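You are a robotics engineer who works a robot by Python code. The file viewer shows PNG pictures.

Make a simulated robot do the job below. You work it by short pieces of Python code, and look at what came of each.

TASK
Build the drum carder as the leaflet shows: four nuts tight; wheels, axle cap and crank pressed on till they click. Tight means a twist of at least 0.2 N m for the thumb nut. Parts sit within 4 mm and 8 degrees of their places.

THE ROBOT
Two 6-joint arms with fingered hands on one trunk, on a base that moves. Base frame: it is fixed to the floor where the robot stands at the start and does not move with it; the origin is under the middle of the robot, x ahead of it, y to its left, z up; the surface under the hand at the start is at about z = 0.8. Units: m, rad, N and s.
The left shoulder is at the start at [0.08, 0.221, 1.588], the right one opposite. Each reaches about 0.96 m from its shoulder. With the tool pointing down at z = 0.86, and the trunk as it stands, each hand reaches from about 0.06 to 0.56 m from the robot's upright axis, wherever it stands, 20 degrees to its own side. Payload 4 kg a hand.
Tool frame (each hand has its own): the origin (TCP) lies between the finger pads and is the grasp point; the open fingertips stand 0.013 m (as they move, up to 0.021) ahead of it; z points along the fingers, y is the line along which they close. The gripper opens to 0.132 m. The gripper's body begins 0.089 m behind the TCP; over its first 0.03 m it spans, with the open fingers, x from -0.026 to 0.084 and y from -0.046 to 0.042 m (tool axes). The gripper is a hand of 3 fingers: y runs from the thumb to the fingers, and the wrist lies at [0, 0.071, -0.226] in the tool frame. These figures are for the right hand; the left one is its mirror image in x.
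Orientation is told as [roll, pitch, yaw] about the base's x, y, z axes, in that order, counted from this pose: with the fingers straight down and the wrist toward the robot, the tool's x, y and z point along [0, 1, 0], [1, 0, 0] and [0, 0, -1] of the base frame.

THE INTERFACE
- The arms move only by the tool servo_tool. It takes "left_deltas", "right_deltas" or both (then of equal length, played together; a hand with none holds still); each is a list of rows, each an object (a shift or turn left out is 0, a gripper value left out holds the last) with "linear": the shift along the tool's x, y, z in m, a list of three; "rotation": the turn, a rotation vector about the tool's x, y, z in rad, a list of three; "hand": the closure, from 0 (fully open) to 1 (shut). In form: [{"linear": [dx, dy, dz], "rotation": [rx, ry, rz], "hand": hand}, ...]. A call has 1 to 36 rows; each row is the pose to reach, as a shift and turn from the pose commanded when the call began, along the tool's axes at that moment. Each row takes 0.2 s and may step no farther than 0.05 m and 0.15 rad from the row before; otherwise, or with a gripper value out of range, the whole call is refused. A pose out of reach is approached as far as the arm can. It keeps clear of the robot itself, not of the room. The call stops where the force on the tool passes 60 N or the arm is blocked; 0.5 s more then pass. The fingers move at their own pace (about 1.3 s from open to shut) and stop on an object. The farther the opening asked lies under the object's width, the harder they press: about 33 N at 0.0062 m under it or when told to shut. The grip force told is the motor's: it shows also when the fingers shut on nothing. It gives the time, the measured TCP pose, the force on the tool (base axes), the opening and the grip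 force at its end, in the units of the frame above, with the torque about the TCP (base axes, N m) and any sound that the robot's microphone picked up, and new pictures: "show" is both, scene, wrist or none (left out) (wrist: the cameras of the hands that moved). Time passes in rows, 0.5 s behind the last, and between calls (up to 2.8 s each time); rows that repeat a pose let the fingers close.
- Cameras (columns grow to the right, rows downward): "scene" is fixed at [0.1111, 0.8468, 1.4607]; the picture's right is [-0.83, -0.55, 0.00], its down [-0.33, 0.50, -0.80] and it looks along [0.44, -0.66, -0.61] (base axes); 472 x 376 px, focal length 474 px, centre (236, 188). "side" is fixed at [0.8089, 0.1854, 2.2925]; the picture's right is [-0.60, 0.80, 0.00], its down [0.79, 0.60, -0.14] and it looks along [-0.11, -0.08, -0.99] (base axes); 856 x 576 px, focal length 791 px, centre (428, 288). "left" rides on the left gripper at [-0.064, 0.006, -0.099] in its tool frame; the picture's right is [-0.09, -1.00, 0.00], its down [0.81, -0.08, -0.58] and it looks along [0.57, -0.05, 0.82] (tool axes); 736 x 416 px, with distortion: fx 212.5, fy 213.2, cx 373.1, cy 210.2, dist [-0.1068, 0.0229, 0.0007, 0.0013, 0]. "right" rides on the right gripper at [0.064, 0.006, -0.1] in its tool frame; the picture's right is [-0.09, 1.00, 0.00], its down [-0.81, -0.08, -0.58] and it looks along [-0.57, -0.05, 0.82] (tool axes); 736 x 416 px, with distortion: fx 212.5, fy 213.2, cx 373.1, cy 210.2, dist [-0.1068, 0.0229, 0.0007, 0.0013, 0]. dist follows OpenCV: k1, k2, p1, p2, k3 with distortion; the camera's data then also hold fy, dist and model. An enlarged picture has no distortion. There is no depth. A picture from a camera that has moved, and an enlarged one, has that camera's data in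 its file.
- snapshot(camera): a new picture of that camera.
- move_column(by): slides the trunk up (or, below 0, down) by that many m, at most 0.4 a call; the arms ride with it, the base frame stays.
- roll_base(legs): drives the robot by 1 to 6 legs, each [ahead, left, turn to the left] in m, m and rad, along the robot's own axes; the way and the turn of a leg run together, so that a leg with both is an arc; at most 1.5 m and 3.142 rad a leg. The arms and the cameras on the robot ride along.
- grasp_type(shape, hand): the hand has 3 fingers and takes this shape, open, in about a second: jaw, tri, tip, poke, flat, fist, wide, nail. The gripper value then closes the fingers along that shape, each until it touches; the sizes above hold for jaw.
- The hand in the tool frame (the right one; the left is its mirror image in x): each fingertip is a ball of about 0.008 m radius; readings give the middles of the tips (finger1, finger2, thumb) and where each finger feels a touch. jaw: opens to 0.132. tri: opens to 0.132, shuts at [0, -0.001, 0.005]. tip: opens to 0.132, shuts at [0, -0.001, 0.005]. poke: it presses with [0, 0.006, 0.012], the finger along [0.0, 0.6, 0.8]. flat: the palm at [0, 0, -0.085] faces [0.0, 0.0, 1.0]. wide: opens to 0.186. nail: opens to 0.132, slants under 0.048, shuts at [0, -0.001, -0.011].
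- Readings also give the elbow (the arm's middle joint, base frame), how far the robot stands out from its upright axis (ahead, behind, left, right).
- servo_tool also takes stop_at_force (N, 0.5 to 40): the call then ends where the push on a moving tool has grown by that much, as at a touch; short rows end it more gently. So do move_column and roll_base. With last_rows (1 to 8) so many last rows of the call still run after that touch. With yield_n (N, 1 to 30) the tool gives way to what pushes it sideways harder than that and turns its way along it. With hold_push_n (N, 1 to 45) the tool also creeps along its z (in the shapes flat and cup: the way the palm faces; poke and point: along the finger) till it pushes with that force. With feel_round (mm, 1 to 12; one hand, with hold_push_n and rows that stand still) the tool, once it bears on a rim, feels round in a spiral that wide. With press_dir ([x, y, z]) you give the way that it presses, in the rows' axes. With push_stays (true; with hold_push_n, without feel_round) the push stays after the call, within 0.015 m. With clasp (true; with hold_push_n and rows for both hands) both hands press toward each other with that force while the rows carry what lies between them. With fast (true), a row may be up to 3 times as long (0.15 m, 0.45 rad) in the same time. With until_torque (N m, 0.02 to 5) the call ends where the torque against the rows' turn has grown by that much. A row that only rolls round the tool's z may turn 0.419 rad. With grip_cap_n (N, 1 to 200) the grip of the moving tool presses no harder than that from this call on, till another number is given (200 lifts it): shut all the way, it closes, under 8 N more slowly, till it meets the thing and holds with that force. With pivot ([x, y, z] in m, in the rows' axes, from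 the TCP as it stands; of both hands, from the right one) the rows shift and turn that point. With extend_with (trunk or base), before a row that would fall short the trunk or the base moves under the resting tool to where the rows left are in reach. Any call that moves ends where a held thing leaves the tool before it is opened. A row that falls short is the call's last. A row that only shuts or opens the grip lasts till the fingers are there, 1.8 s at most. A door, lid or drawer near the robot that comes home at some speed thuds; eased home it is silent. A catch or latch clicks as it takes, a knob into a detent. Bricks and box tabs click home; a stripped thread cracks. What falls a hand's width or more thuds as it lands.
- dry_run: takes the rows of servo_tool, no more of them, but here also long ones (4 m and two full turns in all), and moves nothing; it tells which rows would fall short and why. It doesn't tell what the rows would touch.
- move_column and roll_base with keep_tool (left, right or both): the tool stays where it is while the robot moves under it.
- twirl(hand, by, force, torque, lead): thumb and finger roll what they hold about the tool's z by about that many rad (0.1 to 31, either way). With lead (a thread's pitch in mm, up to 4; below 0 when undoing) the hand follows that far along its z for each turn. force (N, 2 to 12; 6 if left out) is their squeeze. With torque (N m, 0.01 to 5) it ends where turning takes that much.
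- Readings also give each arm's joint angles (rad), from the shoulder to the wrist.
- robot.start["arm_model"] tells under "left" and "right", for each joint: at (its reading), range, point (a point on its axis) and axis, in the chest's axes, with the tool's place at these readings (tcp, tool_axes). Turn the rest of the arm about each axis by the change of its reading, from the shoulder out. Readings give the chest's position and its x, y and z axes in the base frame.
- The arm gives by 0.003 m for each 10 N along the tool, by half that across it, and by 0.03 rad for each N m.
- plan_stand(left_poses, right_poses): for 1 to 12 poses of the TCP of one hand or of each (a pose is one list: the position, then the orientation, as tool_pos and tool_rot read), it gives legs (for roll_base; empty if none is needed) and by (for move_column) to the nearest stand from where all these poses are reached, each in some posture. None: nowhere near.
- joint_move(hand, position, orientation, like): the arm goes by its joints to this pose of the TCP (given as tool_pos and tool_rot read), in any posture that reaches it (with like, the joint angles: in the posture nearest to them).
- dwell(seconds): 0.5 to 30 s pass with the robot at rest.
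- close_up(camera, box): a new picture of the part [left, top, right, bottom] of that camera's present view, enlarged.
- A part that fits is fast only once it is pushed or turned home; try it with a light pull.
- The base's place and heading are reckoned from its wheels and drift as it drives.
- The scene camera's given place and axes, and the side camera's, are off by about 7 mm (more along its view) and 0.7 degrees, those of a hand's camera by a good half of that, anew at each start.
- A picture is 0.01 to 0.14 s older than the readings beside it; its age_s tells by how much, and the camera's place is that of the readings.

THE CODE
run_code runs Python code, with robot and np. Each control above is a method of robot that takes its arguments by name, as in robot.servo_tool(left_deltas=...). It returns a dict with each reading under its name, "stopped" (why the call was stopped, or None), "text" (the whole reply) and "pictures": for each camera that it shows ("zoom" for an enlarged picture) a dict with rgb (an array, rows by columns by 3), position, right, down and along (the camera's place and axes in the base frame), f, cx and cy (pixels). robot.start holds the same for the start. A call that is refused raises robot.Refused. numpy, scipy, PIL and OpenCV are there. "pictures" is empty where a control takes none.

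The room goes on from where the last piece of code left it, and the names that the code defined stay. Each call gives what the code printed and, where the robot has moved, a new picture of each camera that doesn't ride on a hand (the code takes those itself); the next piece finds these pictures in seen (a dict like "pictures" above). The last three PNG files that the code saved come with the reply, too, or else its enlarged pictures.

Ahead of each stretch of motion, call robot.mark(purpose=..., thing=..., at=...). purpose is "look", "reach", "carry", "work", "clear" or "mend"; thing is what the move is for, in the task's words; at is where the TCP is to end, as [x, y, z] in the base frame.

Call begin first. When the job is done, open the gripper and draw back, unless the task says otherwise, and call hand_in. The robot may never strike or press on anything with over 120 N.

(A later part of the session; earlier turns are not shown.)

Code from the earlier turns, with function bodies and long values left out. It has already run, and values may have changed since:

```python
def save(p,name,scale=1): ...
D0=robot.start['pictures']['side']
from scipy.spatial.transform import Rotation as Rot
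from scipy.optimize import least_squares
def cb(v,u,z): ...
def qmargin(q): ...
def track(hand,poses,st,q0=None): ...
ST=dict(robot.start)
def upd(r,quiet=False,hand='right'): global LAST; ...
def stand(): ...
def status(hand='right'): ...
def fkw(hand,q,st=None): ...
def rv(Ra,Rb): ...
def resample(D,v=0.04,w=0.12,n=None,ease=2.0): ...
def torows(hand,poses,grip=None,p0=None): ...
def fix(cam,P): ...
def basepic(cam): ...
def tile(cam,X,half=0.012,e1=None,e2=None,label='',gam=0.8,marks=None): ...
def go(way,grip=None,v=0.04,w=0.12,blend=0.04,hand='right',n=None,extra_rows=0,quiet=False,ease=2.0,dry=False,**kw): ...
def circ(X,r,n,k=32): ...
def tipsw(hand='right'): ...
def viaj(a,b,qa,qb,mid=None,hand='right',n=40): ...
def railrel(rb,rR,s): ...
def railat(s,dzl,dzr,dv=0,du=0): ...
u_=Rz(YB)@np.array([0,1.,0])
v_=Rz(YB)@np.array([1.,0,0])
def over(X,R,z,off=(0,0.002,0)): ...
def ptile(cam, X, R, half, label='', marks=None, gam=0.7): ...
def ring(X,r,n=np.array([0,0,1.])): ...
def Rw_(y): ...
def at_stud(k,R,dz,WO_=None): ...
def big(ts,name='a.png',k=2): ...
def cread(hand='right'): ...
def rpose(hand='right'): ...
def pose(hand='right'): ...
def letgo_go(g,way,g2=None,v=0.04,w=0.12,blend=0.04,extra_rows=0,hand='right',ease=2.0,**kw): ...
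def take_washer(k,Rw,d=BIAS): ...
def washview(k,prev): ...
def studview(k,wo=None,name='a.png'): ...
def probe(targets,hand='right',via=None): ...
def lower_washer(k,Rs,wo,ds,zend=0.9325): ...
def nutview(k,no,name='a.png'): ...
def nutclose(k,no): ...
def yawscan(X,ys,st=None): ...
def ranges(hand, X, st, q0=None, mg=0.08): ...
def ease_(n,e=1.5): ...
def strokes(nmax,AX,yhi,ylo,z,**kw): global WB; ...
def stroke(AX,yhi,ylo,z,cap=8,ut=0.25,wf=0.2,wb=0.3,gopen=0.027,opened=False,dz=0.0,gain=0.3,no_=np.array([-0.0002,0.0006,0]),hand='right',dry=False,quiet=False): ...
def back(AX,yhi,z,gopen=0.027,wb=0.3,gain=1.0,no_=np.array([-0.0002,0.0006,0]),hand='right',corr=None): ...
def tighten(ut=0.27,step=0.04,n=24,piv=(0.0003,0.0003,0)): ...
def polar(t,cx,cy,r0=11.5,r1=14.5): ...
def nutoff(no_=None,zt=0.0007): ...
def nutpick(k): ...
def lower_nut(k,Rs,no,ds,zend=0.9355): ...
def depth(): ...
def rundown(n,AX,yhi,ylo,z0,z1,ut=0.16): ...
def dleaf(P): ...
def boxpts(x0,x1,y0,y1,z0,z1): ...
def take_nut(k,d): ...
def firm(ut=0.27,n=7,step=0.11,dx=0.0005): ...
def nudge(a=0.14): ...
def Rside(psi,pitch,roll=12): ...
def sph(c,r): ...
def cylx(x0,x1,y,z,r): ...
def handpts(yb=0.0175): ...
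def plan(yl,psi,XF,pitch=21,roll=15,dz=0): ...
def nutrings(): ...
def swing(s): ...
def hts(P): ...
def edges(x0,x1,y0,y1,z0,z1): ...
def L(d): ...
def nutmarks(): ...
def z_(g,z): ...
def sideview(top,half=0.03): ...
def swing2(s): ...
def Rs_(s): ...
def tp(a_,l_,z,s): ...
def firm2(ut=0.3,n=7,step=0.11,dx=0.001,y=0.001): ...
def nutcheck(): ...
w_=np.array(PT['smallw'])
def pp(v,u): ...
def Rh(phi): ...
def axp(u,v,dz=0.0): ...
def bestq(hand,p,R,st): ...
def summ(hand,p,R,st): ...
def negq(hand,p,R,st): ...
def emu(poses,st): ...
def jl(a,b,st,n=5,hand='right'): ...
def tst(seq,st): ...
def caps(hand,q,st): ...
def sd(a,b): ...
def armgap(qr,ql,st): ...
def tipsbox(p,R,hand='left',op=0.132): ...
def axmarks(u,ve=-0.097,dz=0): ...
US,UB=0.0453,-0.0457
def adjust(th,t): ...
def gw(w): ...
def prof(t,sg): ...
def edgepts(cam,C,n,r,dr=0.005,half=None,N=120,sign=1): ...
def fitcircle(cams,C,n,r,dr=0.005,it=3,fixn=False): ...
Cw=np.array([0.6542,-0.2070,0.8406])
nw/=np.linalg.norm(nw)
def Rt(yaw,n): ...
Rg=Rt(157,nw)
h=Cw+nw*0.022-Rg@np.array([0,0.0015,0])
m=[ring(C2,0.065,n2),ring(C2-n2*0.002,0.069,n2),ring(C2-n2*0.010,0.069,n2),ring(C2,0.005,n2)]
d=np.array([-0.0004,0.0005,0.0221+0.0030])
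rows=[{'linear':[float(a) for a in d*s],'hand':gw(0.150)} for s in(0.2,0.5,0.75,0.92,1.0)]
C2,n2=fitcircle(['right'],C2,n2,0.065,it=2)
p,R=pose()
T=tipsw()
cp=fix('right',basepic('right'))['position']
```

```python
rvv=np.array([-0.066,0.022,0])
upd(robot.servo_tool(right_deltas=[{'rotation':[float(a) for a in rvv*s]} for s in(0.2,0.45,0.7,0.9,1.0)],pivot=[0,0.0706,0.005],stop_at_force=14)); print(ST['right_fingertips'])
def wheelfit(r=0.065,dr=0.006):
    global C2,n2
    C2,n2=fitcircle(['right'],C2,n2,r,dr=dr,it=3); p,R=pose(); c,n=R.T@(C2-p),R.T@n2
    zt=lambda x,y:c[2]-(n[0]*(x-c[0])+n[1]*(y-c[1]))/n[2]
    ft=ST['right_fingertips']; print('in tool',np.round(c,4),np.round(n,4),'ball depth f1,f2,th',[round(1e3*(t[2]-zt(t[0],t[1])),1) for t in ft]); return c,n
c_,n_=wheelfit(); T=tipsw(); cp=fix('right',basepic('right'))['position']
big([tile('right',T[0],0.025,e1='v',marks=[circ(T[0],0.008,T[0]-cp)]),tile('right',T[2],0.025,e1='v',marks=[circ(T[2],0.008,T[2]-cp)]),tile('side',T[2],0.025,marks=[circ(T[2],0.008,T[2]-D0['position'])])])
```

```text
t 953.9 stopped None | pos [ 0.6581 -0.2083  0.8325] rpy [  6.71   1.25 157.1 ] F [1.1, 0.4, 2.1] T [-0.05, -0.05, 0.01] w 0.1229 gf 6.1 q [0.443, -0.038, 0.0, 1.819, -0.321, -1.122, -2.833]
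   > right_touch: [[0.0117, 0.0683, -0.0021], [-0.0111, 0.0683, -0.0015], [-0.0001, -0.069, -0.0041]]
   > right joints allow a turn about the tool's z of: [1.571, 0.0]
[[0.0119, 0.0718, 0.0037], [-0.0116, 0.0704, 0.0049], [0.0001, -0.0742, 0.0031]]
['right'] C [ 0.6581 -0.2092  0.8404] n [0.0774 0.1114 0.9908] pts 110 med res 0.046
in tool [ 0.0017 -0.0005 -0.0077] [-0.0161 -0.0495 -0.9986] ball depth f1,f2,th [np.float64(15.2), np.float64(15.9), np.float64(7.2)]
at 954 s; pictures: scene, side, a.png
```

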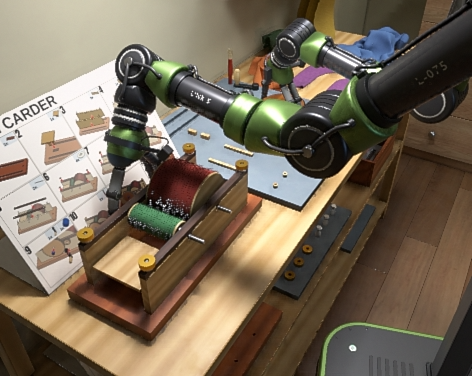

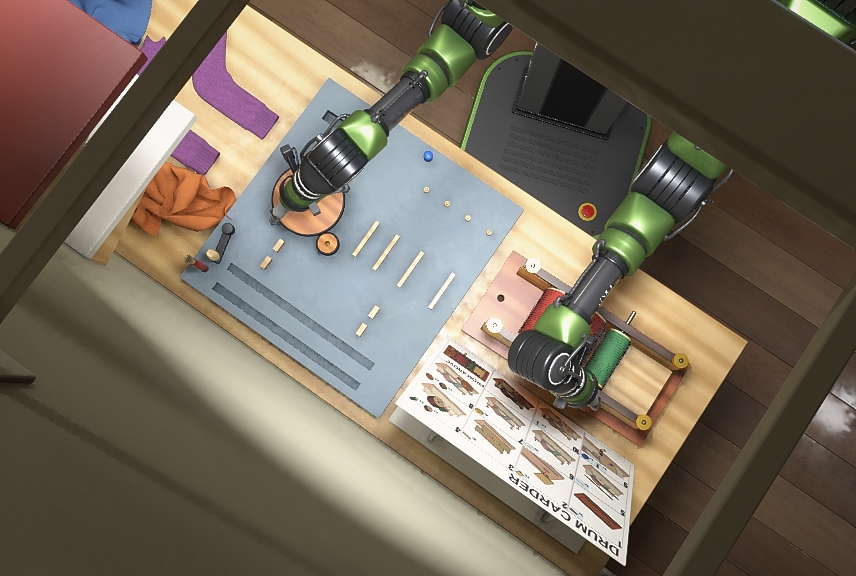

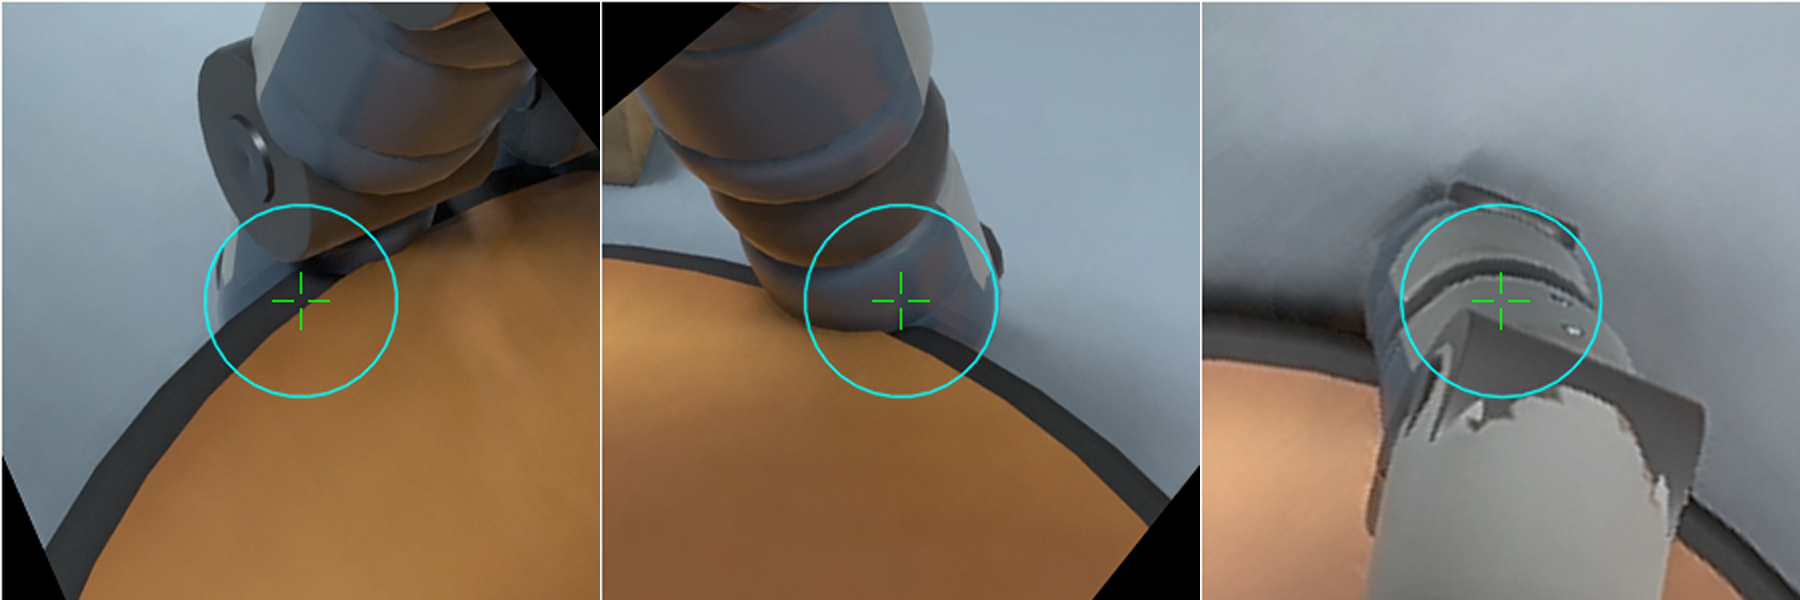

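```python
rvv=np.array([-0.026,0.006,0])
upd(robot.servo_tool(right_deltas=[{'rotation':[float(a) for a in rvv*s]} for s in(0.35,0.75,1.0)],pivot=[0,0.0706,0.005],stop_at_force=10))
c_,n_=wheelfit()
upd(robot.servo_tool(right_deltas=[{'hand':gw(0.118)}],grip_cap_n=14)); print(ST['right_fingertips'])
c_,n_=wheelfit()
```

```text
t 955.2 stopped None | pos [ 0.6574 -0.2088  0.831 ] rpy [  6.88  -0.53 156.6 ] F [0.7, -0.3, 1.3] T [-0.05, -0.08, -0.01] w 0.1225 gf 7.4 q [0.447, -0.021, 0.0, 1.798, -0.314, -1.148, -2.834]
   > right_touch: [[0.0116, 0.0693, -0.0039], [-0.0119, 0.0681, -0.0031], [0.0003, -0.0684, -0.008]]
   > right joints allow a turn about the tool's z of: [1.571, 0.0]
['right'] C [ 0.6573 -0.2094  0.8415] n [0.0773 0.1116 0.9907] pts 111 med res 0.042
in tool [ 0.0017 -0.0001 -0.0104] [-0.0134 -0.0174 -0.9998] ball depth f1,f2,th [np.float64(15.7), np.float64(15.6), np.float64(10.6)]
t 955.8 stopped None | pos [ 0.6579 -0.2089  0.8314] rpy [  6.87  -0.49 156.59] F [1.0, -1.3, 1.1] T [-0.02, -0.03, 0.0] w 0.1218 gf 14.2 q [0.447, -0.021, 0.0, 1.799, -0.314, -1.148, -2.834]
   > right_touch: [[0.0108, 0.0693, -0.0029], [-0.0114, 0.0673, -0.0021], [-0.0001, -0.0681, -0.0083]]
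   > right joints allow a turn about the tool's z of: [1.571, 0.0]
[[0.0122, 0.0722, 0.0045], [-0.0126, 0.0719, 0.0042], [-0.0001, -0.0732, 0.0026]]
['right'] C [ 0.6573 -0.2094  0.8415] n [0.0803 0.1103 0.9907] pts 112 med res 0.049
in tool [ 0.0018  0.0004 -0.0099] [-0.0136 -0.0213 -0.9997] ball depth f1,f2,th [np.float64(16.1), np.float64(15.4), np.float64(10.9)]
at 956 s; pictures: scene, side, 1859_zoom.png, 1860_zoom.png, 1861_zoom.png
```

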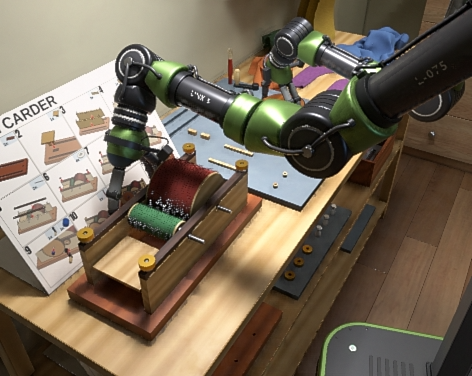

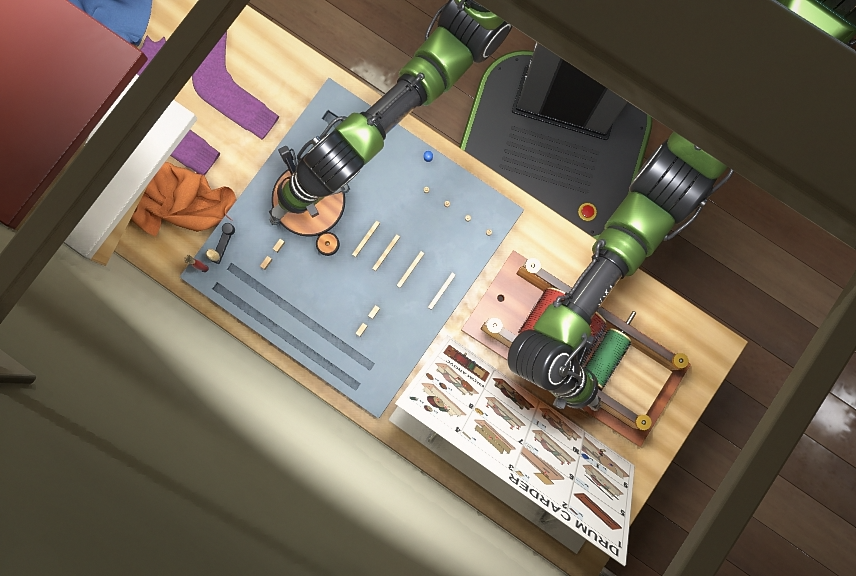

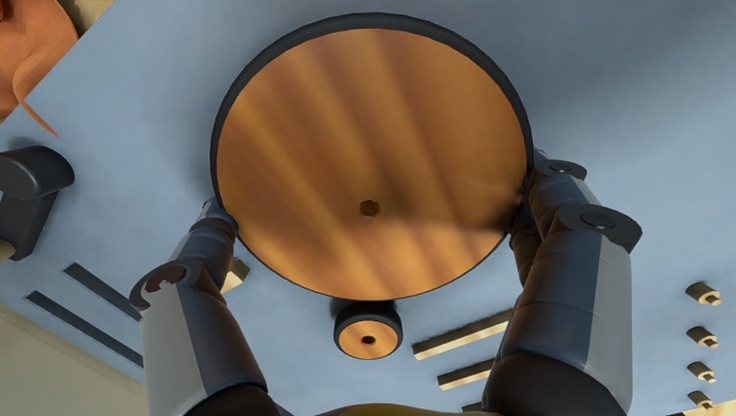

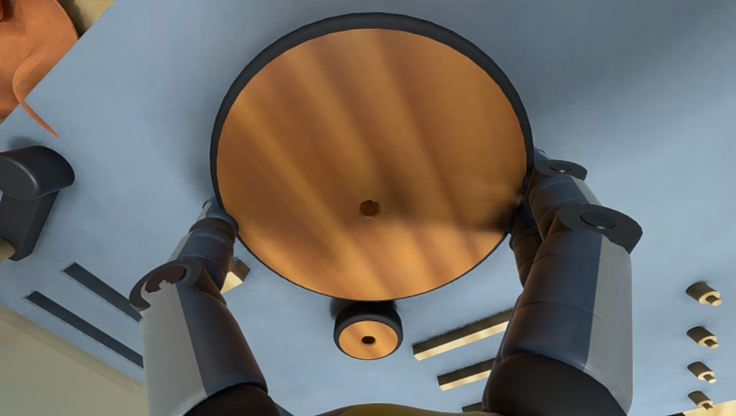

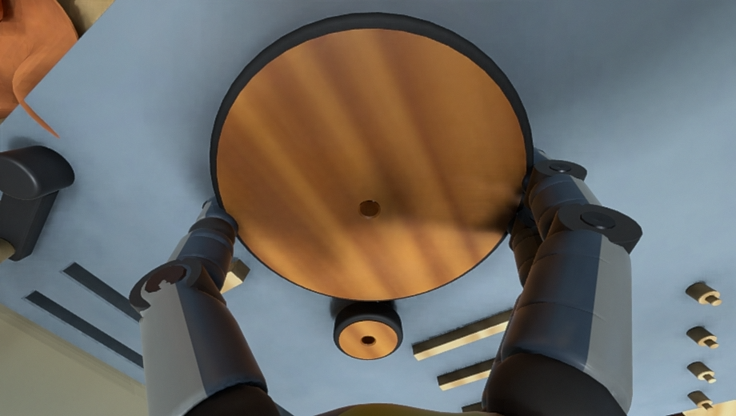

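```python
p,R=pose()
upd(robot.servo_tool(right_deltas=[{'linear':L(np.array([-0.002,-0.003,0.009])*s)} for s in(0.15,0.45,0.8,1.0)])); print(ST['right_fingertips'])
c_,n_=wheelfit()
save(basepic('right')['rgb'],'a.png')
```

```text
t 957.1 stopped None | pos [ 0.6555 -0.2114  0.839 ] rpy [  6.79  -0.64 156.5 ] F [0.2, -0.2, -1.6] T [0.03, 0.0, -0.01] w 0.1218 gf 14.4 q [0.457, -0.023, 0.0, 1.826, -0.304, -1.171, -2.852]
   > right_touch: [[0.0107, 0.0697, -0.0018], [-0.0109, 0.0672, -0.0023], [-0.0006, -0.0679, -0.008]]
   > right joints allow a turn about the tool's z of: [1.571, 0.0]
[[0.0122, 0.0722, 0.0045], [-0.0126, 0.0719, 0.0042], [-0.0001, -0.0732, 0.0026]]
['right'] C [ 0.6549 -0.2118  0.8488] n [0.0815 0.1026 0.9914] pts 111 med res 0.056
in tool [ 0.0018  0.0005 -0.0097] [-0.0084 -0.0228 -0.9997] ball depth f1,f2,th [np.float64(15.9), np.float64(15.4), np.float64(10.6)]
at 957 s; pictures: scene, side, a.png
```

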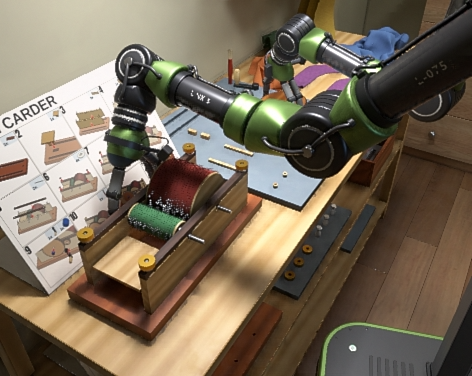

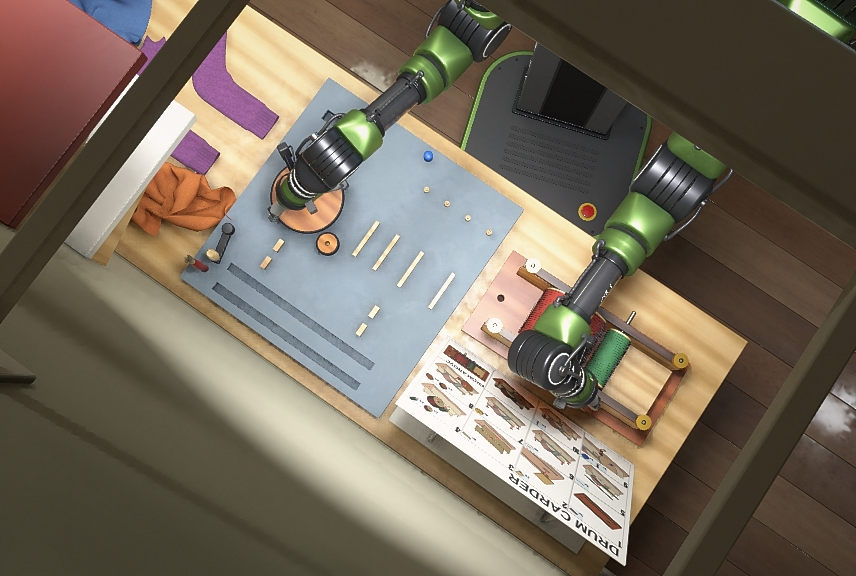

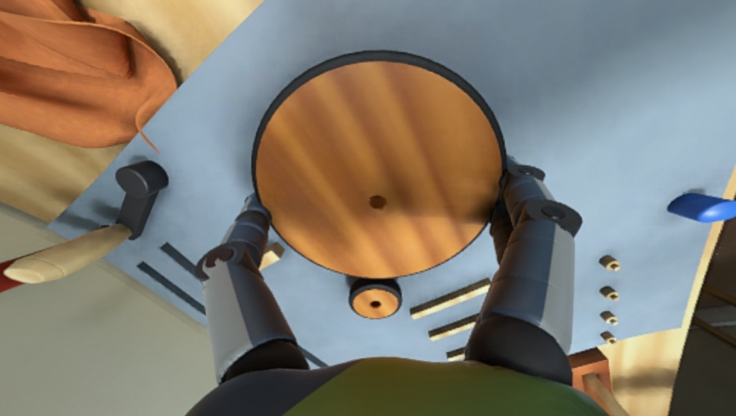

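```python
def align(R0,n_tool,target):
    # smallest turn of R0 that maps the in-hand axis onto target
    a=R0@n_tool; ax=np.cross(a,target); s=np.linalg.norm(ax)
    return Rot.from_rotvec(ax/max(s,1e-9)*np.arctan2(s,a@target)).as_matrix()@R0
V=np.array(v_,float); U=np.array(u_,float)
def envgap(P):
    """distance-like clearance of points to table, mat, parts and carder"""
    g=P[:,2]-np.where((P[:,0]>0.41)&(P[:,1]<0.15),np.maximum(hts(P),0.8172),np.where(P[:,0]>0.36,0.805,0.0))
    d=P-cb(0,0,0); v=d@V; u=d@U
    def box(v0,v1,u0,u1,z1): return np.linalg.norm(np.stack([np.maximum(np.maximum(v0-v,v-v1),0),np.maximum(np.maximum(u0-u,u-u1),0),np.maximum(P[:,2]-z1,0)],1),axis=1)
    c=np.minimum.reduce([box(-0.09,0.09,-0.195,0.195,0.8246),box(-0.076,0.076,-0.166,0.166,0.934),box(-0.055,0.055,-0.112,0.02,0.966)])
    for uu in(US,UB): c=np.minimum(c,np.linalg.norm(np.stack([np.maximum(np.maximum(-0.098-v,v),0),np.maximum(np.hypot(u-uu,P[:,2]-0.8993)-0.004,0)],1),axis=1))
    return round(float(g.min()),3),round(float(c.min()),3)
def handcloud(op):
    yb=op/2+0.008; yk=max(0.06,yb+0.012)
    return np.vstack([boxpts(-0.022,0.022,yb-0.008,yb+0.008,-0.005,0.014),boxpts(-0.01,0.01,-yb-0.008,-yb+0.008,-0.005,0.014),boxpts(-0.022,0.022,yk-0.02,yk,-0.05,-0.025),boxpts(-0.01,0.01,-yk-0.005,-yk+0.02,-0.05,-0.025),boxpts(-0.046,0.084,-0.02,0.02,-0.13,-0.089),boxpts(-0.028,0.028,-0.046,0.046,-0.14,-0.089)])
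def report(poses,part,op,step=2):
    m,Q=track('right',poses,stand(),ST['right_joint angles']); ql=np.array(ST['left_joint angles']); HC=handcloud(op)
    print('margin',round(m,2))
    for i in list(range(0,len(poses),step))+[len(poses)-1]:
        p,R=poses[i]; c=caps('right',Q[i],stand()); PP=p+part@R.T; CL=caps('left',ql,stand())
        pl=min(min(sd((x,x,0),b) for b in CL.values()) for x in PP[::3])
        arm=np.vstack([c['fore'][0]+(c['fore'][1]-c['fore'][0])*t for t in np.linspace(0,1,6)]); ag=envgap(arm)
        print(i,np.round(p,3),np.round(R[:,2],2),'part',envgap(PP),round(pl,3),'hand',envgap(p+HC@R.T),'arm',round(min(ag)-0.07,3),armgap(Q[i],ql,stand()),np.round(Q[i][4:],1))
def carrypath(a,b,mids,ts,n=80):
    qa,qb=negq('right',*a,stand())[0],negq('right',*b,stand())[0]
    from scipy.interpolate import PchipInterpolator as PI
    J=viaj(a,b,qa,qb,None,'right',n); t=np.linspace(0,1,n); P=PI([0]+list(ts)+[1],np.array([a[0]]+list(mids)+[b[0]]))(t)
    return [(P[i],J[i][1]) for i in range(n)]
p,R=pose(); cW,nW=c_.copy(),n_.copy()
Rb_=align(Rh(30),nW,-V); pb=axp(US,-0.125)-Rb_@cW
wheel=np.vstack([ring(cW,0.069,nW),ring(cW-0.012*nW,0.069,nW)])
a0=(p+[-0.004,0.002,0.03],R)
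D=carrypath(a0,(pb,Rb_),[np.array([0.60,-0.14,0.915]),np.array([0.535,-0.03,0.925]),np.array([0.475,0.11,0.925]),np.array([0.44,0.26,0.91])],[0.25,0.47,0.68,0.86])
poses=resample([(p,R)]+D,0.03,0.09); print(len(poses)); report(poses,wheel,0.138)
print(robot.dry_run(right_deltas=torows('right',poses))['text'].split('\n')[0])
```

```text
30
margin 0.12
0 [ 0.655 -0.211  0.846] [-0.06 -0.1  -0.99] part (-0.006, 0.309) 0.411 hand (-0.011, 0.316) arm 0.165 (0.27, 'elbow', 'elbow') [-0.3 -1.2 -2.9]
2 [ 0.642 -0.199  0.882] [-0.08 -0.18 -0.98] part (0.025, 0.3) 0.395 hand (0.025, 0.31) arm 0.181 (0.269, 'elbow', 'elbow') [-0.4 -1.3 -2.9]
4 [ 0.621 -0.17   0.904] [-0.08 -0.34 -0.94] part (0.043, 0.274) 0.369 hand (0.049, 0.282) arm 0.172 (0.23, 'wrist', 'wrist') [-0.6 -1.4 -2.9]
6 [ 0.598 -0.137  0.916] [-0.03 -0.48 -0.88] part (0.056, 0.244) 0.344 hand (0.068, 0.233) arm 0.195 (0.18, 'wrist', 'fore') [-0.8 -1.4 -2.8]
8 [ 0.573 -0.098  0.921] [ 0.07 -0.59 -0.81] part (0.062, 0.208) 0.312 hand (0.066, 0.181) arm 0.143 (0.125, 'wrist', 'fore') [-0.9 -1.4 -2.7]
10 [ 0.548 -0.054  0.925] [ 0.19 -0.66 -0.73] part (0.059, 0.167) 0.278 hand (0.063, 0.129) arm 0.11 (0.078, 'wrist', 'fore') [-1.1 -1.5 -2.7]
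12 [ 0.525 -0.01   0.925] [ 0.33 -0.7  -0.64] part (0.055, 0.128) 0.243 hand (0.057, 0.084) arm 0.104 (0.03, 'wrist', 'elbow') [-1.3 -1.6 -2.6]
14 [0.503 0.036 0.925] [ 0.47 -0.69 -0.55] part (0.05, 0.088) 0.208 hand (0.052, 0.056) arm 0.124 (0.001, 'wrist', 'elbow') [-1.4 -1.6 -2.5]
16 [0.484 0.083 0.925] [ 0.6  -0.65 -0.46] part (0.047, 0.045) 0.18 hand (0.048, 0.048) arm 0.153 (-0.002, 'wrist', 'elbow') [-1.5 -1.6 -2.5]
18 [0.468 0.131 0.924] [ 0.72 -0.58 -0.37] part (0.044, 0.001) 0.144 hand (0.045, 0.017) arm 0.175 (0.015, 'wrist', 'elbow') [-1.6 -1.6 -2.5]
20 [0.452 0.182 0.919] [ 0.83 -0.48 -0.29] part (0.049, 0.012) 0.11 hand (0.038, 0.007) arm 0.191 (0.043, 'wrist', 'elbow') [-1.7 -1.5 -2.4]
22 [0.442 0.233 0.913] [ 0.91 -0.36 -0.21] part (0.041, 0.012) 0.094 hand (0.043, 0.015) arm 0.203 (0.037, 'cam', 'elbow') [-1.8 -1.5 -2.4]
24 [0.44  0.286 0.908] [ 0.97 -0.22 -0.13] part (0.035, 0.035) 0.085 hand (0.038, 0.021) arm 0.203 (0.035, 'cam', 'elbow') [-1.9 -1.3 -2.3]
26 [0.444 0.339 0.903] [ 1.   -0.06 -0.06] part (0.03, 0.02) 0.095 hand (0.035, 0.026) arm 0.193 (0.045, 'cam', 'elbow') [-2.  -1.2 -2.2]
28 [0.452 0.387 0.899] [ 1.    0.08 -0.  ] part (0.026, 0.022) 0.112 hand (0.03, 0.018) arm 0.176 (0.062, 'cam', 'elbow') [-2.2 -1.2 -2. ]
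29 [0.454 0.394 0.898] [1.  0.1 0. ] part (0.025, 0.023) 0.115 hand (0.029, 0.015) arm 0.173 (0.065, 'cam', 'elbow') [-2.3 -1.1 -2. ]
every row is in reach
at 957 s; pictures: scene, side
```

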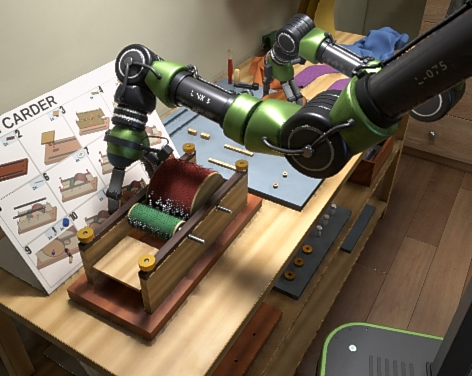

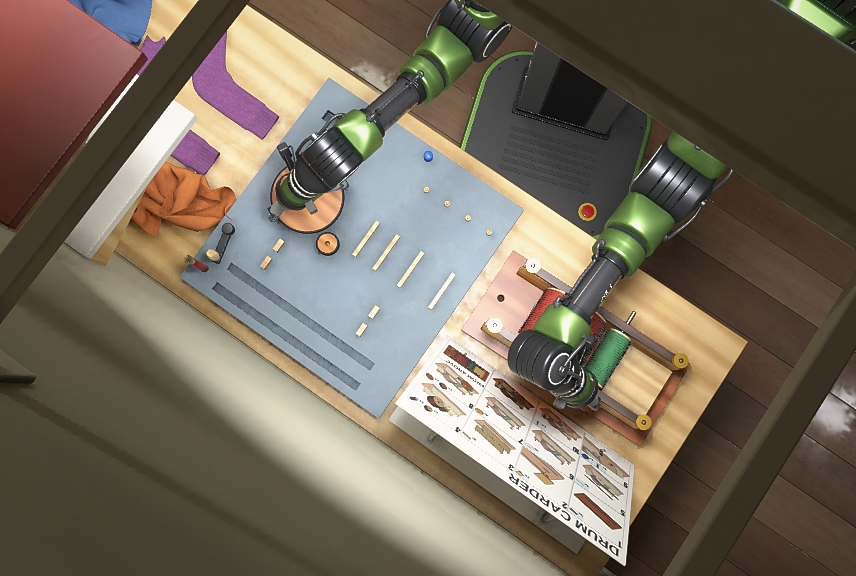

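```python
from scipy.interpolate import BSpline
from scipy.optimize import minimize
def envpts(P):
    g=P[:,2]-np.where(P[:,0]>0.36,np.where(P[:,1]<0.15,0.8172+0.024*np.clip((P[:,0]-0.40)/0.03,0,1),0.805),0.0)
    d=P-cb(0,0,0); v=d@V; u=d@U
    def box(v0,v1,u0,u1,z1):
        q=np.stack([np.maximum(v0-v,v-v1),np.maximum(u0-u,u-u1),P[:,2]-z1],1); return np.linalg.norm(np.maximum(q,0),axis=1)+np.minimum(q.max(1),0)
    c=np.minimum.reduce([box(-0.09,0.09,-0.195,0.195,0.8246),box(-0.076,0.076,-0.166,0.166,0.934),box(-0.055,0.055,-0.112,0.02,0.966)])
    for uu in(US,UB): c=np.minimum(c,np.linalg.norm(np.stack([np.maximum(np.maximum(-0.098-v,v),0),np.maximum(np.hypot(u-uu,P[:,2]-0.8993)-0.004,0)],1),axis=1))
    return g,c
def segd(P,a,b):
    d=b-a; t=np.clip((P-a)@d/max(d@d,1e-9),0,1); return np.linalg.norm(P-a-t[:,None]*d,axis=1)
def optpath(a,b,part,op,K=4,n=22,x0=None,want=(0.03,0.035,0.045),left=True,xmin=0.425,iters=40):
    st=stand(); qa,qb=negq('right',*a,st)[0],negq('right',*b,st)[0]; ql=np.array(ST['left_joint angles']); CL=list(caps('left',ql,st).values())
    idx=[0,1,3,4,5,6]; t=np.linspace(0,1,n); kn=np.concatenate([[0]*3,np.linspace(0,1,K),[1]*3]); Bm=lambda t:BSpline.design_matrix(t,kn,3).toarray()
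    gre=np.array([kn[i+1:i+4].mean() for i in range(K+2)]); C0=qa+(qb-qa)*gre[:,None]; B=Bm(t)
    HC=np.vstack([handcloud(op)[::5],part]); tr=np.array([st[0]-0.02*np.cos(st[2]),st[1]-0.02*np.sin(st[2])])
    def Qof(x,B):
        C=C0.copy(); C[1:-1][:,idx]+=x.reshape(K,6); return B@C
    def terms(x):
        Q=Qof(x,B); out=[]; PS=[]
        for q,tt in zip(Q,t):
            c=caps('right',q,st); p,R=fkw('right',q,st); P=p+HC@R.T; g,cc=envpts(P); w=min(1,min(tt,1-tt)*8)
            A=np.vstack([c[k][0]+(c[k][1]-c[k][0])*s for k in('fore','hand','cam','wrist','elbow') for s in(0,0.33,0.66,1)]); r=np.repeat([c[k][2] for k in('fore','hand','cam','wrist','elbow')],4)
            dl=min(min((segd(A,l[0],l[1])-r-l[2]).min(),(segd(P,l[0],l[1])-l[2]).min()) for l in CL)
            ag,ac=envpts(A); dt=(np.linalg.norm(A[:,:2]-tr,axis=1)-r).min()-0.09
            out+=[w*max(0,want[0]-g.min())*60,w*max(0,want[1]-cc.min())*60,max(0,want[2]-dl)*60,max(0,0.03-(np.minimum(ag,ac)-r).min())*60,max(0,0.01-dt)*60,w*max(0,0.15-qmargin(q))*8,max(0,xmin-p[0])*40,max(0,0.5+q[5])*3]
            PS.append(p)
        PS=np.array(PS); return np.concatenate([out,np.diff(Q,2,axis=0)[:,idx].ravel()*4,np.diff(Q,axis=0)[:,idx].ravel()*0.3,np.diff(PS,2,axis=0).ravel()*25,np.diff(PS,axis=0).ravel()*3])
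    s=least_squares(terms,np.zeros(K*6) if x0 is None else x0,max_nfev=iters,diff_step=None,x_scale=0.1)
    D=[fkw('right',q,st) for q in Qof(s.x,Bm(np.linspace(0,1,80)))]
    ea,eb=a[0]-D[0][0],b[0]-D[-1][0]; ra,rb=rv(D[0][1],a[1]),rv(D[-1][1],b[1]); print('cost',round(s.cost,3),'model err',np.round(ea,4),np.round(eb,4))
    return [(p+ea*(1-t)+eb*t,R@Rot.from_rotvec(ra*(1-t)+rb*t).as_matrix()) for (p,R),t in zip(D,np.linspace(0,1,80))],s.x
def seed(D,K=4):
    Q=np.array([negq('right',*d,stand())[0] for d in D]); t=np.linspace(0,1,len(D)); kn=np.concatenate([[0]*3,np.linspace(0,1,K),[1]*3]); B=BSpline.design_matrix(t,kn,3).toarray()
    E=Q-(Q[0]+(Q[-1]-Q[0])*t[:,None]); return np.linalg.lstsq(B[:,1:-1],E[:,[0,1,3,4,5,6]],rcond=None)[0].ravel()
import time; t0=time.time()
D2,xs=optpath(a0,(pb,Rb_),wheel[::2],0.138,x0=seed(D),iters=25); print(time.time()-t0)
poses=resample([(p,R)]+D2,0.03,0.09); print(len(poses)); report(poses,wheel,0.138)
print(robot.dry_run(right_deltas=torows('right',poses[:36]))['text'].split('\n')[0])
```

```text
cost 0.332 model err [ 0.     -0.0007  0.0001] [-0.0016  0.0012  0.0004]
35.96269488334656
30
margin 0.12
0 [ 0.654 -0.211  0.846] [-0.06 -0.1  -0.99] part (-0.006, 0.309) 0.411 hand (-0.011, 0.316) arm 0.165 (0.27, 'elbow', 'elbow') [-0.3 -1.2 -2.9]
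2 [ 0.636 -0.189  0.882] [-0.04 -0.18 -0.98] part (0.026, 0.29) 0.386 hand (0.027, 0.3) arm 0.18 (0.27, 'elbow', 'elbow') [-0.4 -1.3 -2.9]
4 [ 0.602 -0.147  0.902] [ 0.   -0.32 -0.95] part (0.053, 0.25) 0.35 hand (0.054, 0.26) arm 0.201 (0.222, 'wrist', 'fore') [-0.6 -1.3 -2.8]
6 [ 0.571 -0.11   0.917] [ 0.08 -0.43 -0.9 ] part (0.069, 0.217) 0.319 hand (0.066, 0.212) arm 0.189 (0.17, 'wrist', 'fore') [-0.7 -1.3 -2.8]
8 [ 0.543 -0.076  0.928] [ 0.18 -0.51 -0.84] part (0.066, 0.188) 0.294 hand (0.06, 0.174) arm 0.168 (0.127, 'wrist', 'elbow') [-0.9 -1.4 -2.7]
10 [ 0.518 -0.043  0.936] [ 0.31 -0.54 -0.78] part (0.061, 0.16) 0.272 hand (0.073, 0.142) arm 0.166 (0.083, 'wrist', 'elbow') [-1.  -1.4 -2.7]
12 [ 0.495 -0.008  0.94 ] [ 0.45 -0.53 -0.72] part (0.066, 0.131) 0.247 hand (0.072, 0.119) arm 0.178 (0.054, 'wrist', 'elbow') [-1.2 -1.4 -2.6]
14 [0.476 0.03  0.94 ] [ 0.59 -0.49 -0.64] part (0.069, 0.093) 0.218 hand (0.066, 0.106) arm 0.195 (0.046, 'wrist', 'elbow') [-1.3 -1.5 -2.5]
16 [0.46  0.07  0.936] [ 0.72 -0.41 -0.55] part (0.062, 0.057) 0.18 hand (0.058, 0.071) arm 0.211 (0.052, 'wrist', 'elbow') [-1.4 -1.5 -2.4]
18 [0.448 0.113 0.931] [ 0.83 -0.33 -0.45] part (0.052, 0.031) 0.146 hand (0.044, 0.035) arm 0.224 (0.065, 'wrist', 'elbow') [-1.6 -1.5 -2.3]
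20 [0.441 0.163 0.925] [ 0.92 -0.24 -0.32] part (0.048, 0.04) 0.116 hand (0.034, 0.034) arm 0.232 (0.061, 'hand', 'elbow') [-1.7 -1.4 -2.2]
22 [0.437 0.22  0.917] [ 0.97 -0.14 -0.19] part (0.045, 0.034) 0.09 hand (0.039, 0.04) arm 0.223 (0.058, 'hand', 'elbow') [-1.9 -1.4 -2.2]
24 [0.437 0.278 0.909] [ 0.99 -0.05 -0.09] part (0.037, 0.05) 0.086 hand (0.033, 0.041) arm 0.209 (0.05, 'cam', 'elbow') [-2.  -1.3 -2.1]
26 [0.442 0.336 0.902] [ 1.    0.03 -0.02] part (0.029, 0.028) 0.094 hand (0.029, 0.033) arm 0.192 (0.051, 'cam', 'elbow') [-2.2 -1.2 -2. ]
28 [0.452 0.387 0.898] [1.   0.09 0.  ] part (0.026, 0.021) 0.112 hand (0.029, 0.017) arm 0.176 (0.063, 'cam', 'elbow') [-2.2 -1.2 -2. ]
29 [0.454 0.394 0.898] [1.  0.1 0. ] part (0.025, 0.023) 0.115 hand (0.029, 0.015) arm 0.173 (0.065, 'cam', 'elbow') [-2.3 -1.1 -2. ]
every row is in reach
at 957 s; pictures: scene, side
```

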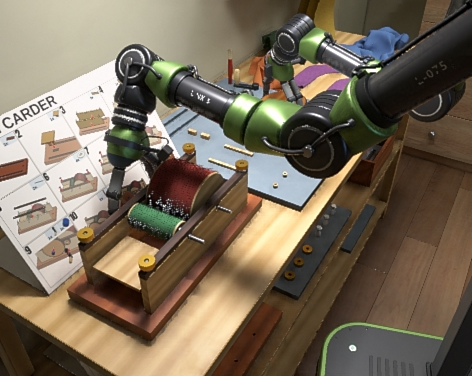

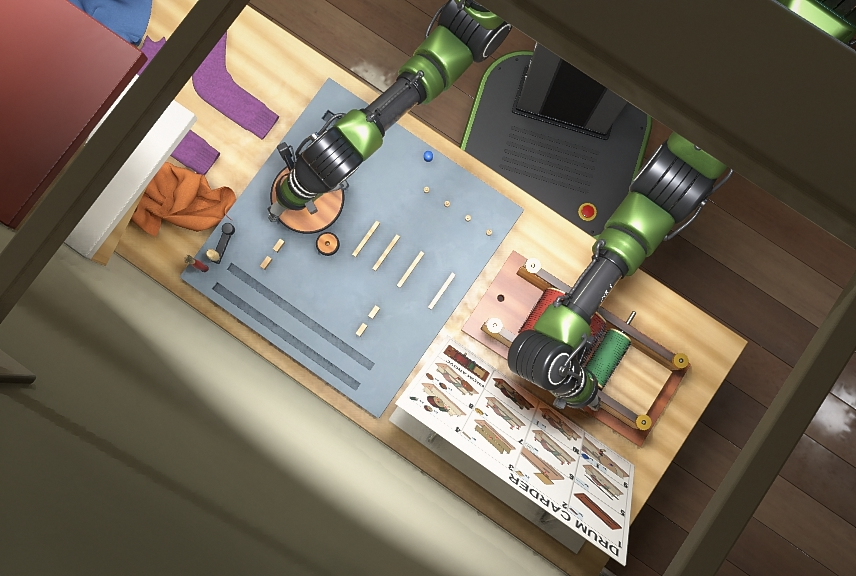

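```python
robot.mark(purpose='carry',thing='big wheel',at=[float(a) for a in axp(US,-0.082)])
i1=min(range(80),key=lambda i:abs(D2[i][0][1]+0.07))
poses=resample([(p,R)]+D2[:i1+1],0.03,0.09)
upd(robot.servo_tool(right_deltas=torows('right',poses))); print(ST['right_fingertips'])
p,R=pose(); C2,n2=p+R@cW,R@nW; c_,n_=wheelfit(); save(basepic('right')['rgb'],'a.png')
```

```text
t 959.2 stopped stopped in row 9 (right hand): the held thing left the tool; the commanded pose is now the measured one | pos [ 0.5847 -0.1265  0.9115] rpy [ 21.81   6.9  169.42] F [0.0, 0.7, -0.5] T [0.07, 0.02, -0.02] w 0.1174 gf 0.0 q [0.017, -0.218, 0.0, 2.154, -0.675, -1.337, -2.791]
   > right joints allow a turn about the tool's z of: [1.222, -0.175]
   > stopped in row 9 (right hand): the held thing left the tool; the commanded pose is now the measured one
[[0.012, 0.0652, 0.0055], [-0.0125, 0.0659, 0.0054], [0.0002, -0.0672, 0.0039]]
['right'] C [ 0.5821 -0.1346  0.8951] n [-0.7779  0.127   0.6154] pts 56 med res 0.374
in tool [0.0019 0.003  0.0182] [ 0.2789  0.7084 -0.6484] ball depth f1,f2,th [np.float64(-85.0), np.float64(-75.3), np.float64(63.1)]
at 959 s; pictures: scene, side, a.png
```

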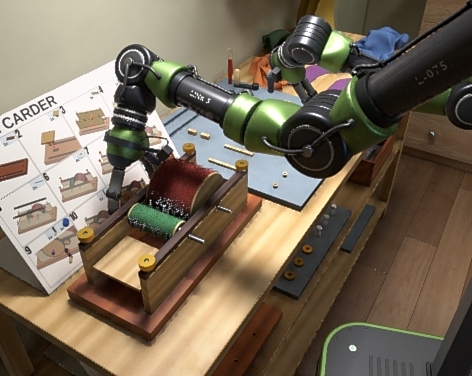

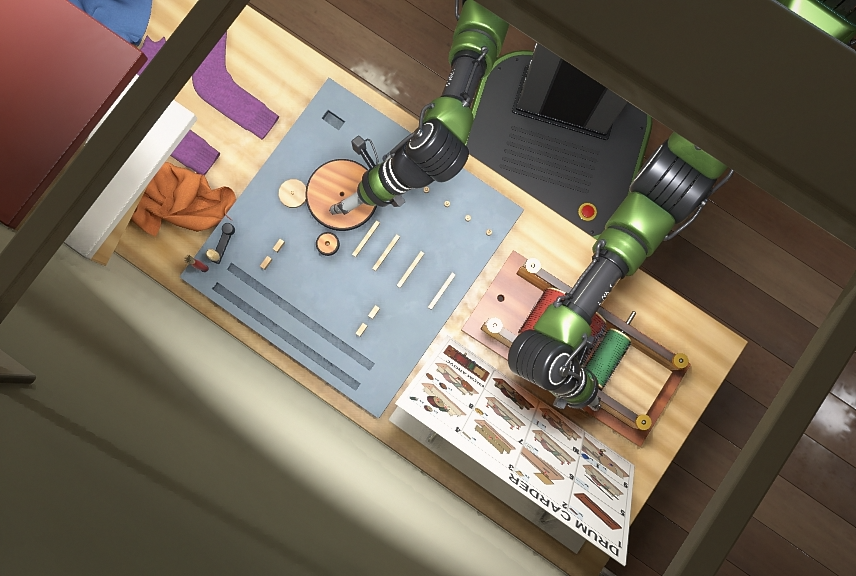

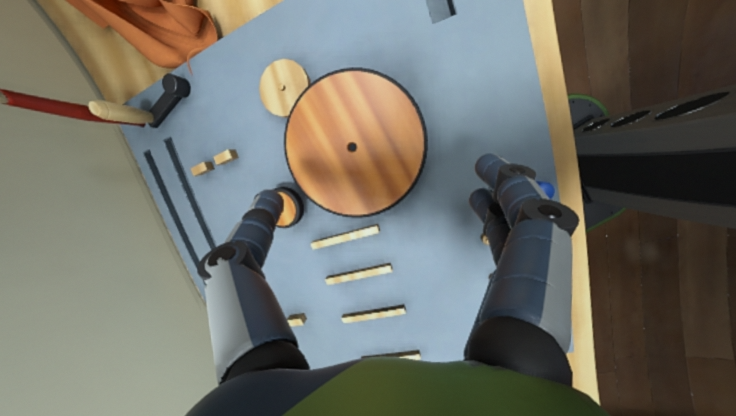

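```python
Cw,nw=fitcircle(['right'],[0.610,-0.166,0.829],[0,0,1.],0.065,dr=0.008)
Cs,ns=fitcircle(['side'],w_,[0,0,1.],0.018,dr=0.003,fixn=True)
X=np.array([0.64,-0.165,0.829])
big([tile('side',X,0.12,marks=[ring(Cw,0.065,nw),ring(w_,0.018)]),tile('right',X,0.12,marks=[ring(Cw,0.065,nw)])],k=3)
```

```text
['right'] C [ 0.6085 -0.1657  0.8359] n [-0.0332  0.0468  0.9984] pts 120 med res 0.038
['side'] C [ 0.7008 -0.1267  0.8447] n [0. 0. 1.] pts 120 med res 0.012
at 959 s; pictures: a.png
```

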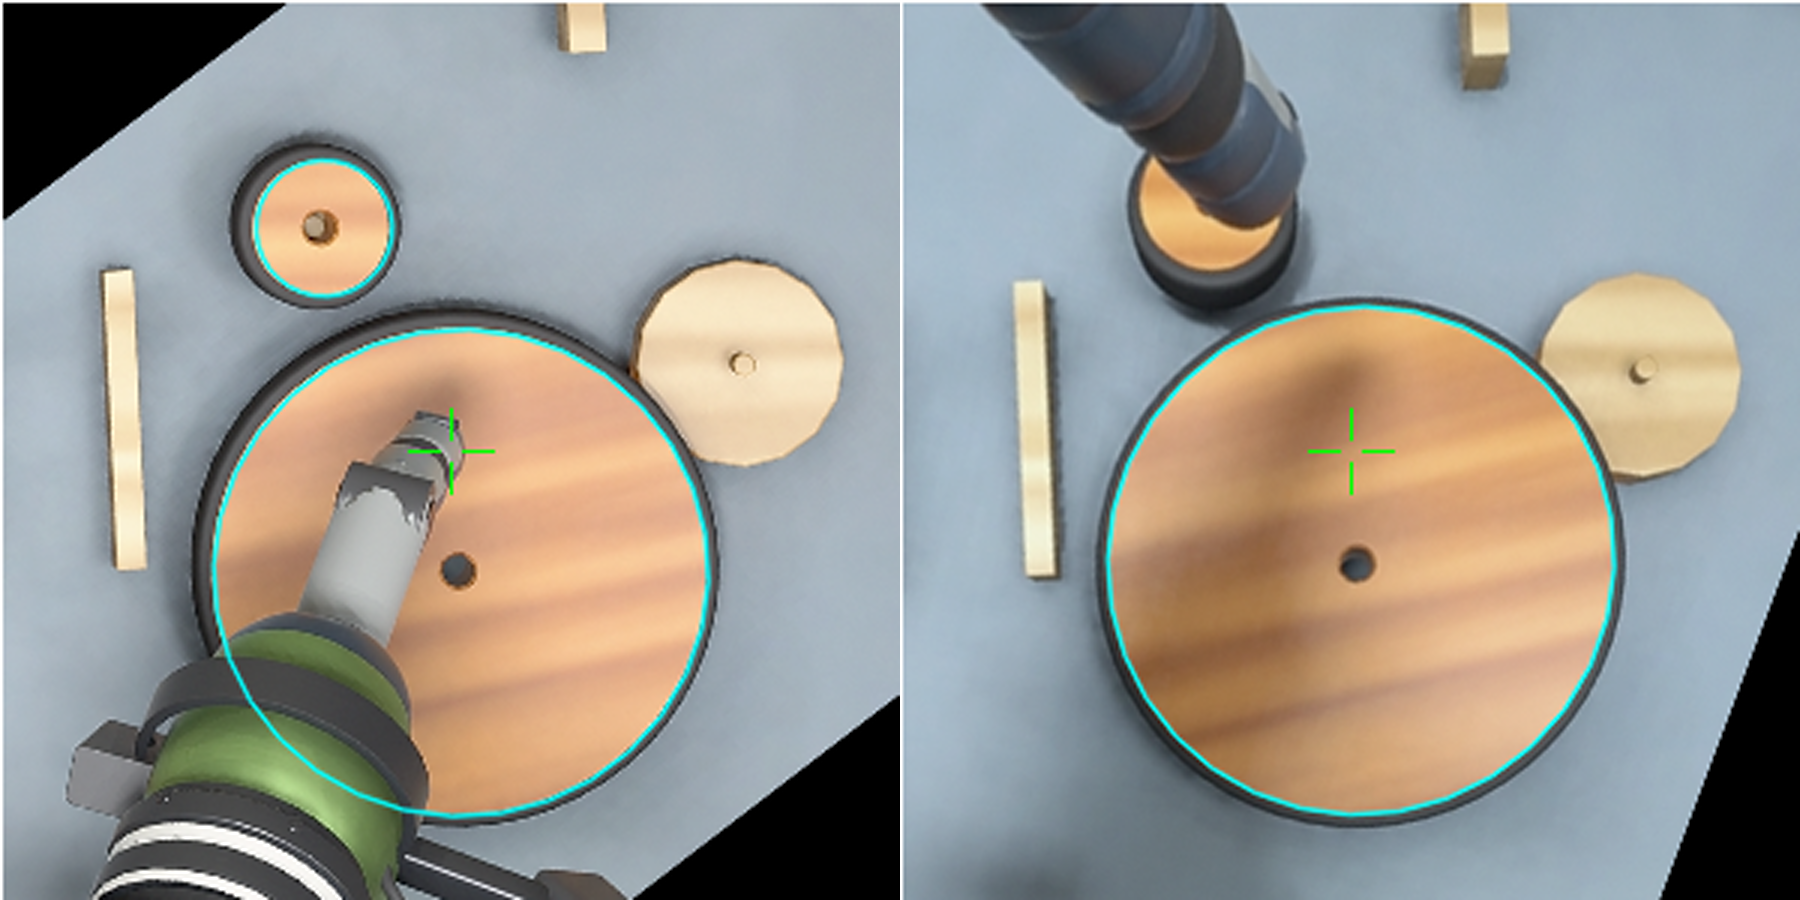

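```python
import inspect
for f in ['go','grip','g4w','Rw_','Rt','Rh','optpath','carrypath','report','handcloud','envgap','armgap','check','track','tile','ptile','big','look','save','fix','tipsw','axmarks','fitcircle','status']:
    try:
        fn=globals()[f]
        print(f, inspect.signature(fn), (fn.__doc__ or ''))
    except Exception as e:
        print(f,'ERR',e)
print(status('right')); print(status('left'))
```

```text
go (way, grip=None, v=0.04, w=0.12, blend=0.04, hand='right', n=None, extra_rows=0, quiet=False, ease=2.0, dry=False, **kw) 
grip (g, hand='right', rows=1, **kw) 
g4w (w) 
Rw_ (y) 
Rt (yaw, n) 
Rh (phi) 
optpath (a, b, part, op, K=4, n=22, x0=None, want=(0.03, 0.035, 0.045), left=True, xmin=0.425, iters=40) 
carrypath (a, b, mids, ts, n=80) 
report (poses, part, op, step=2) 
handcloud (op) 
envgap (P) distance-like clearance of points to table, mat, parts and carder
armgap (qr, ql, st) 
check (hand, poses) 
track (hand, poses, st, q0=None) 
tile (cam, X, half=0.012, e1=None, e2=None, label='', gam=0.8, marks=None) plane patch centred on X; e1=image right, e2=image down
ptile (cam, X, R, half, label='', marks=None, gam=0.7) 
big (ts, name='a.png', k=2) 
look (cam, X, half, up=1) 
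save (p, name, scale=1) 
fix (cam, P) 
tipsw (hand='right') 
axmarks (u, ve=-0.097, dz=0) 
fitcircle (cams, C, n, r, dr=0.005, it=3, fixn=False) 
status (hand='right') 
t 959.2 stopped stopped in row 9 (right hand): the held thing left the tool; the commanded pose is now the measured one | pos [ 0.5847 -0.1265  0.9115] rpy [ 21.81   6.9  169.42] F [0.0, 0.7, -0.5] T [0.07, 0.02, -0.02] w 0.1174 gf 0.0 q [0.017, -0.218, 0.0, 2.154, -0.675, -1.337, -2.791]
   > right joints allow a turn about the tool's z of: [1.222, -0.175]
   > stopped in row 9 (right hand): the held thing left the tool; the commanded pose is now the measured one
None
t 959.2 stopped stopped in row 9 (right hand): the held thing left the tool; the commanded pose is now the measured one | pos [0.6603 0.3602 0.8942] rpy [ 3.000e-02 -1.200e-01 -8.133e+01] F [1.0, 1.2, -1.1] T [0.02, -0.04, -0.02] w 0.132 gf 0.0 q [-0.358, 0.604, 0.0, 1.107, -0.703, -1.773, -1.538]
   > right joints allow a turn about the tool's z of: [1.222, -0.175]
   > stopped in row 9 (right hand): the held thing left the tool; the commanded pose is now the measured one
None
at 959 s; pictures: none, as the robot has not moved
```

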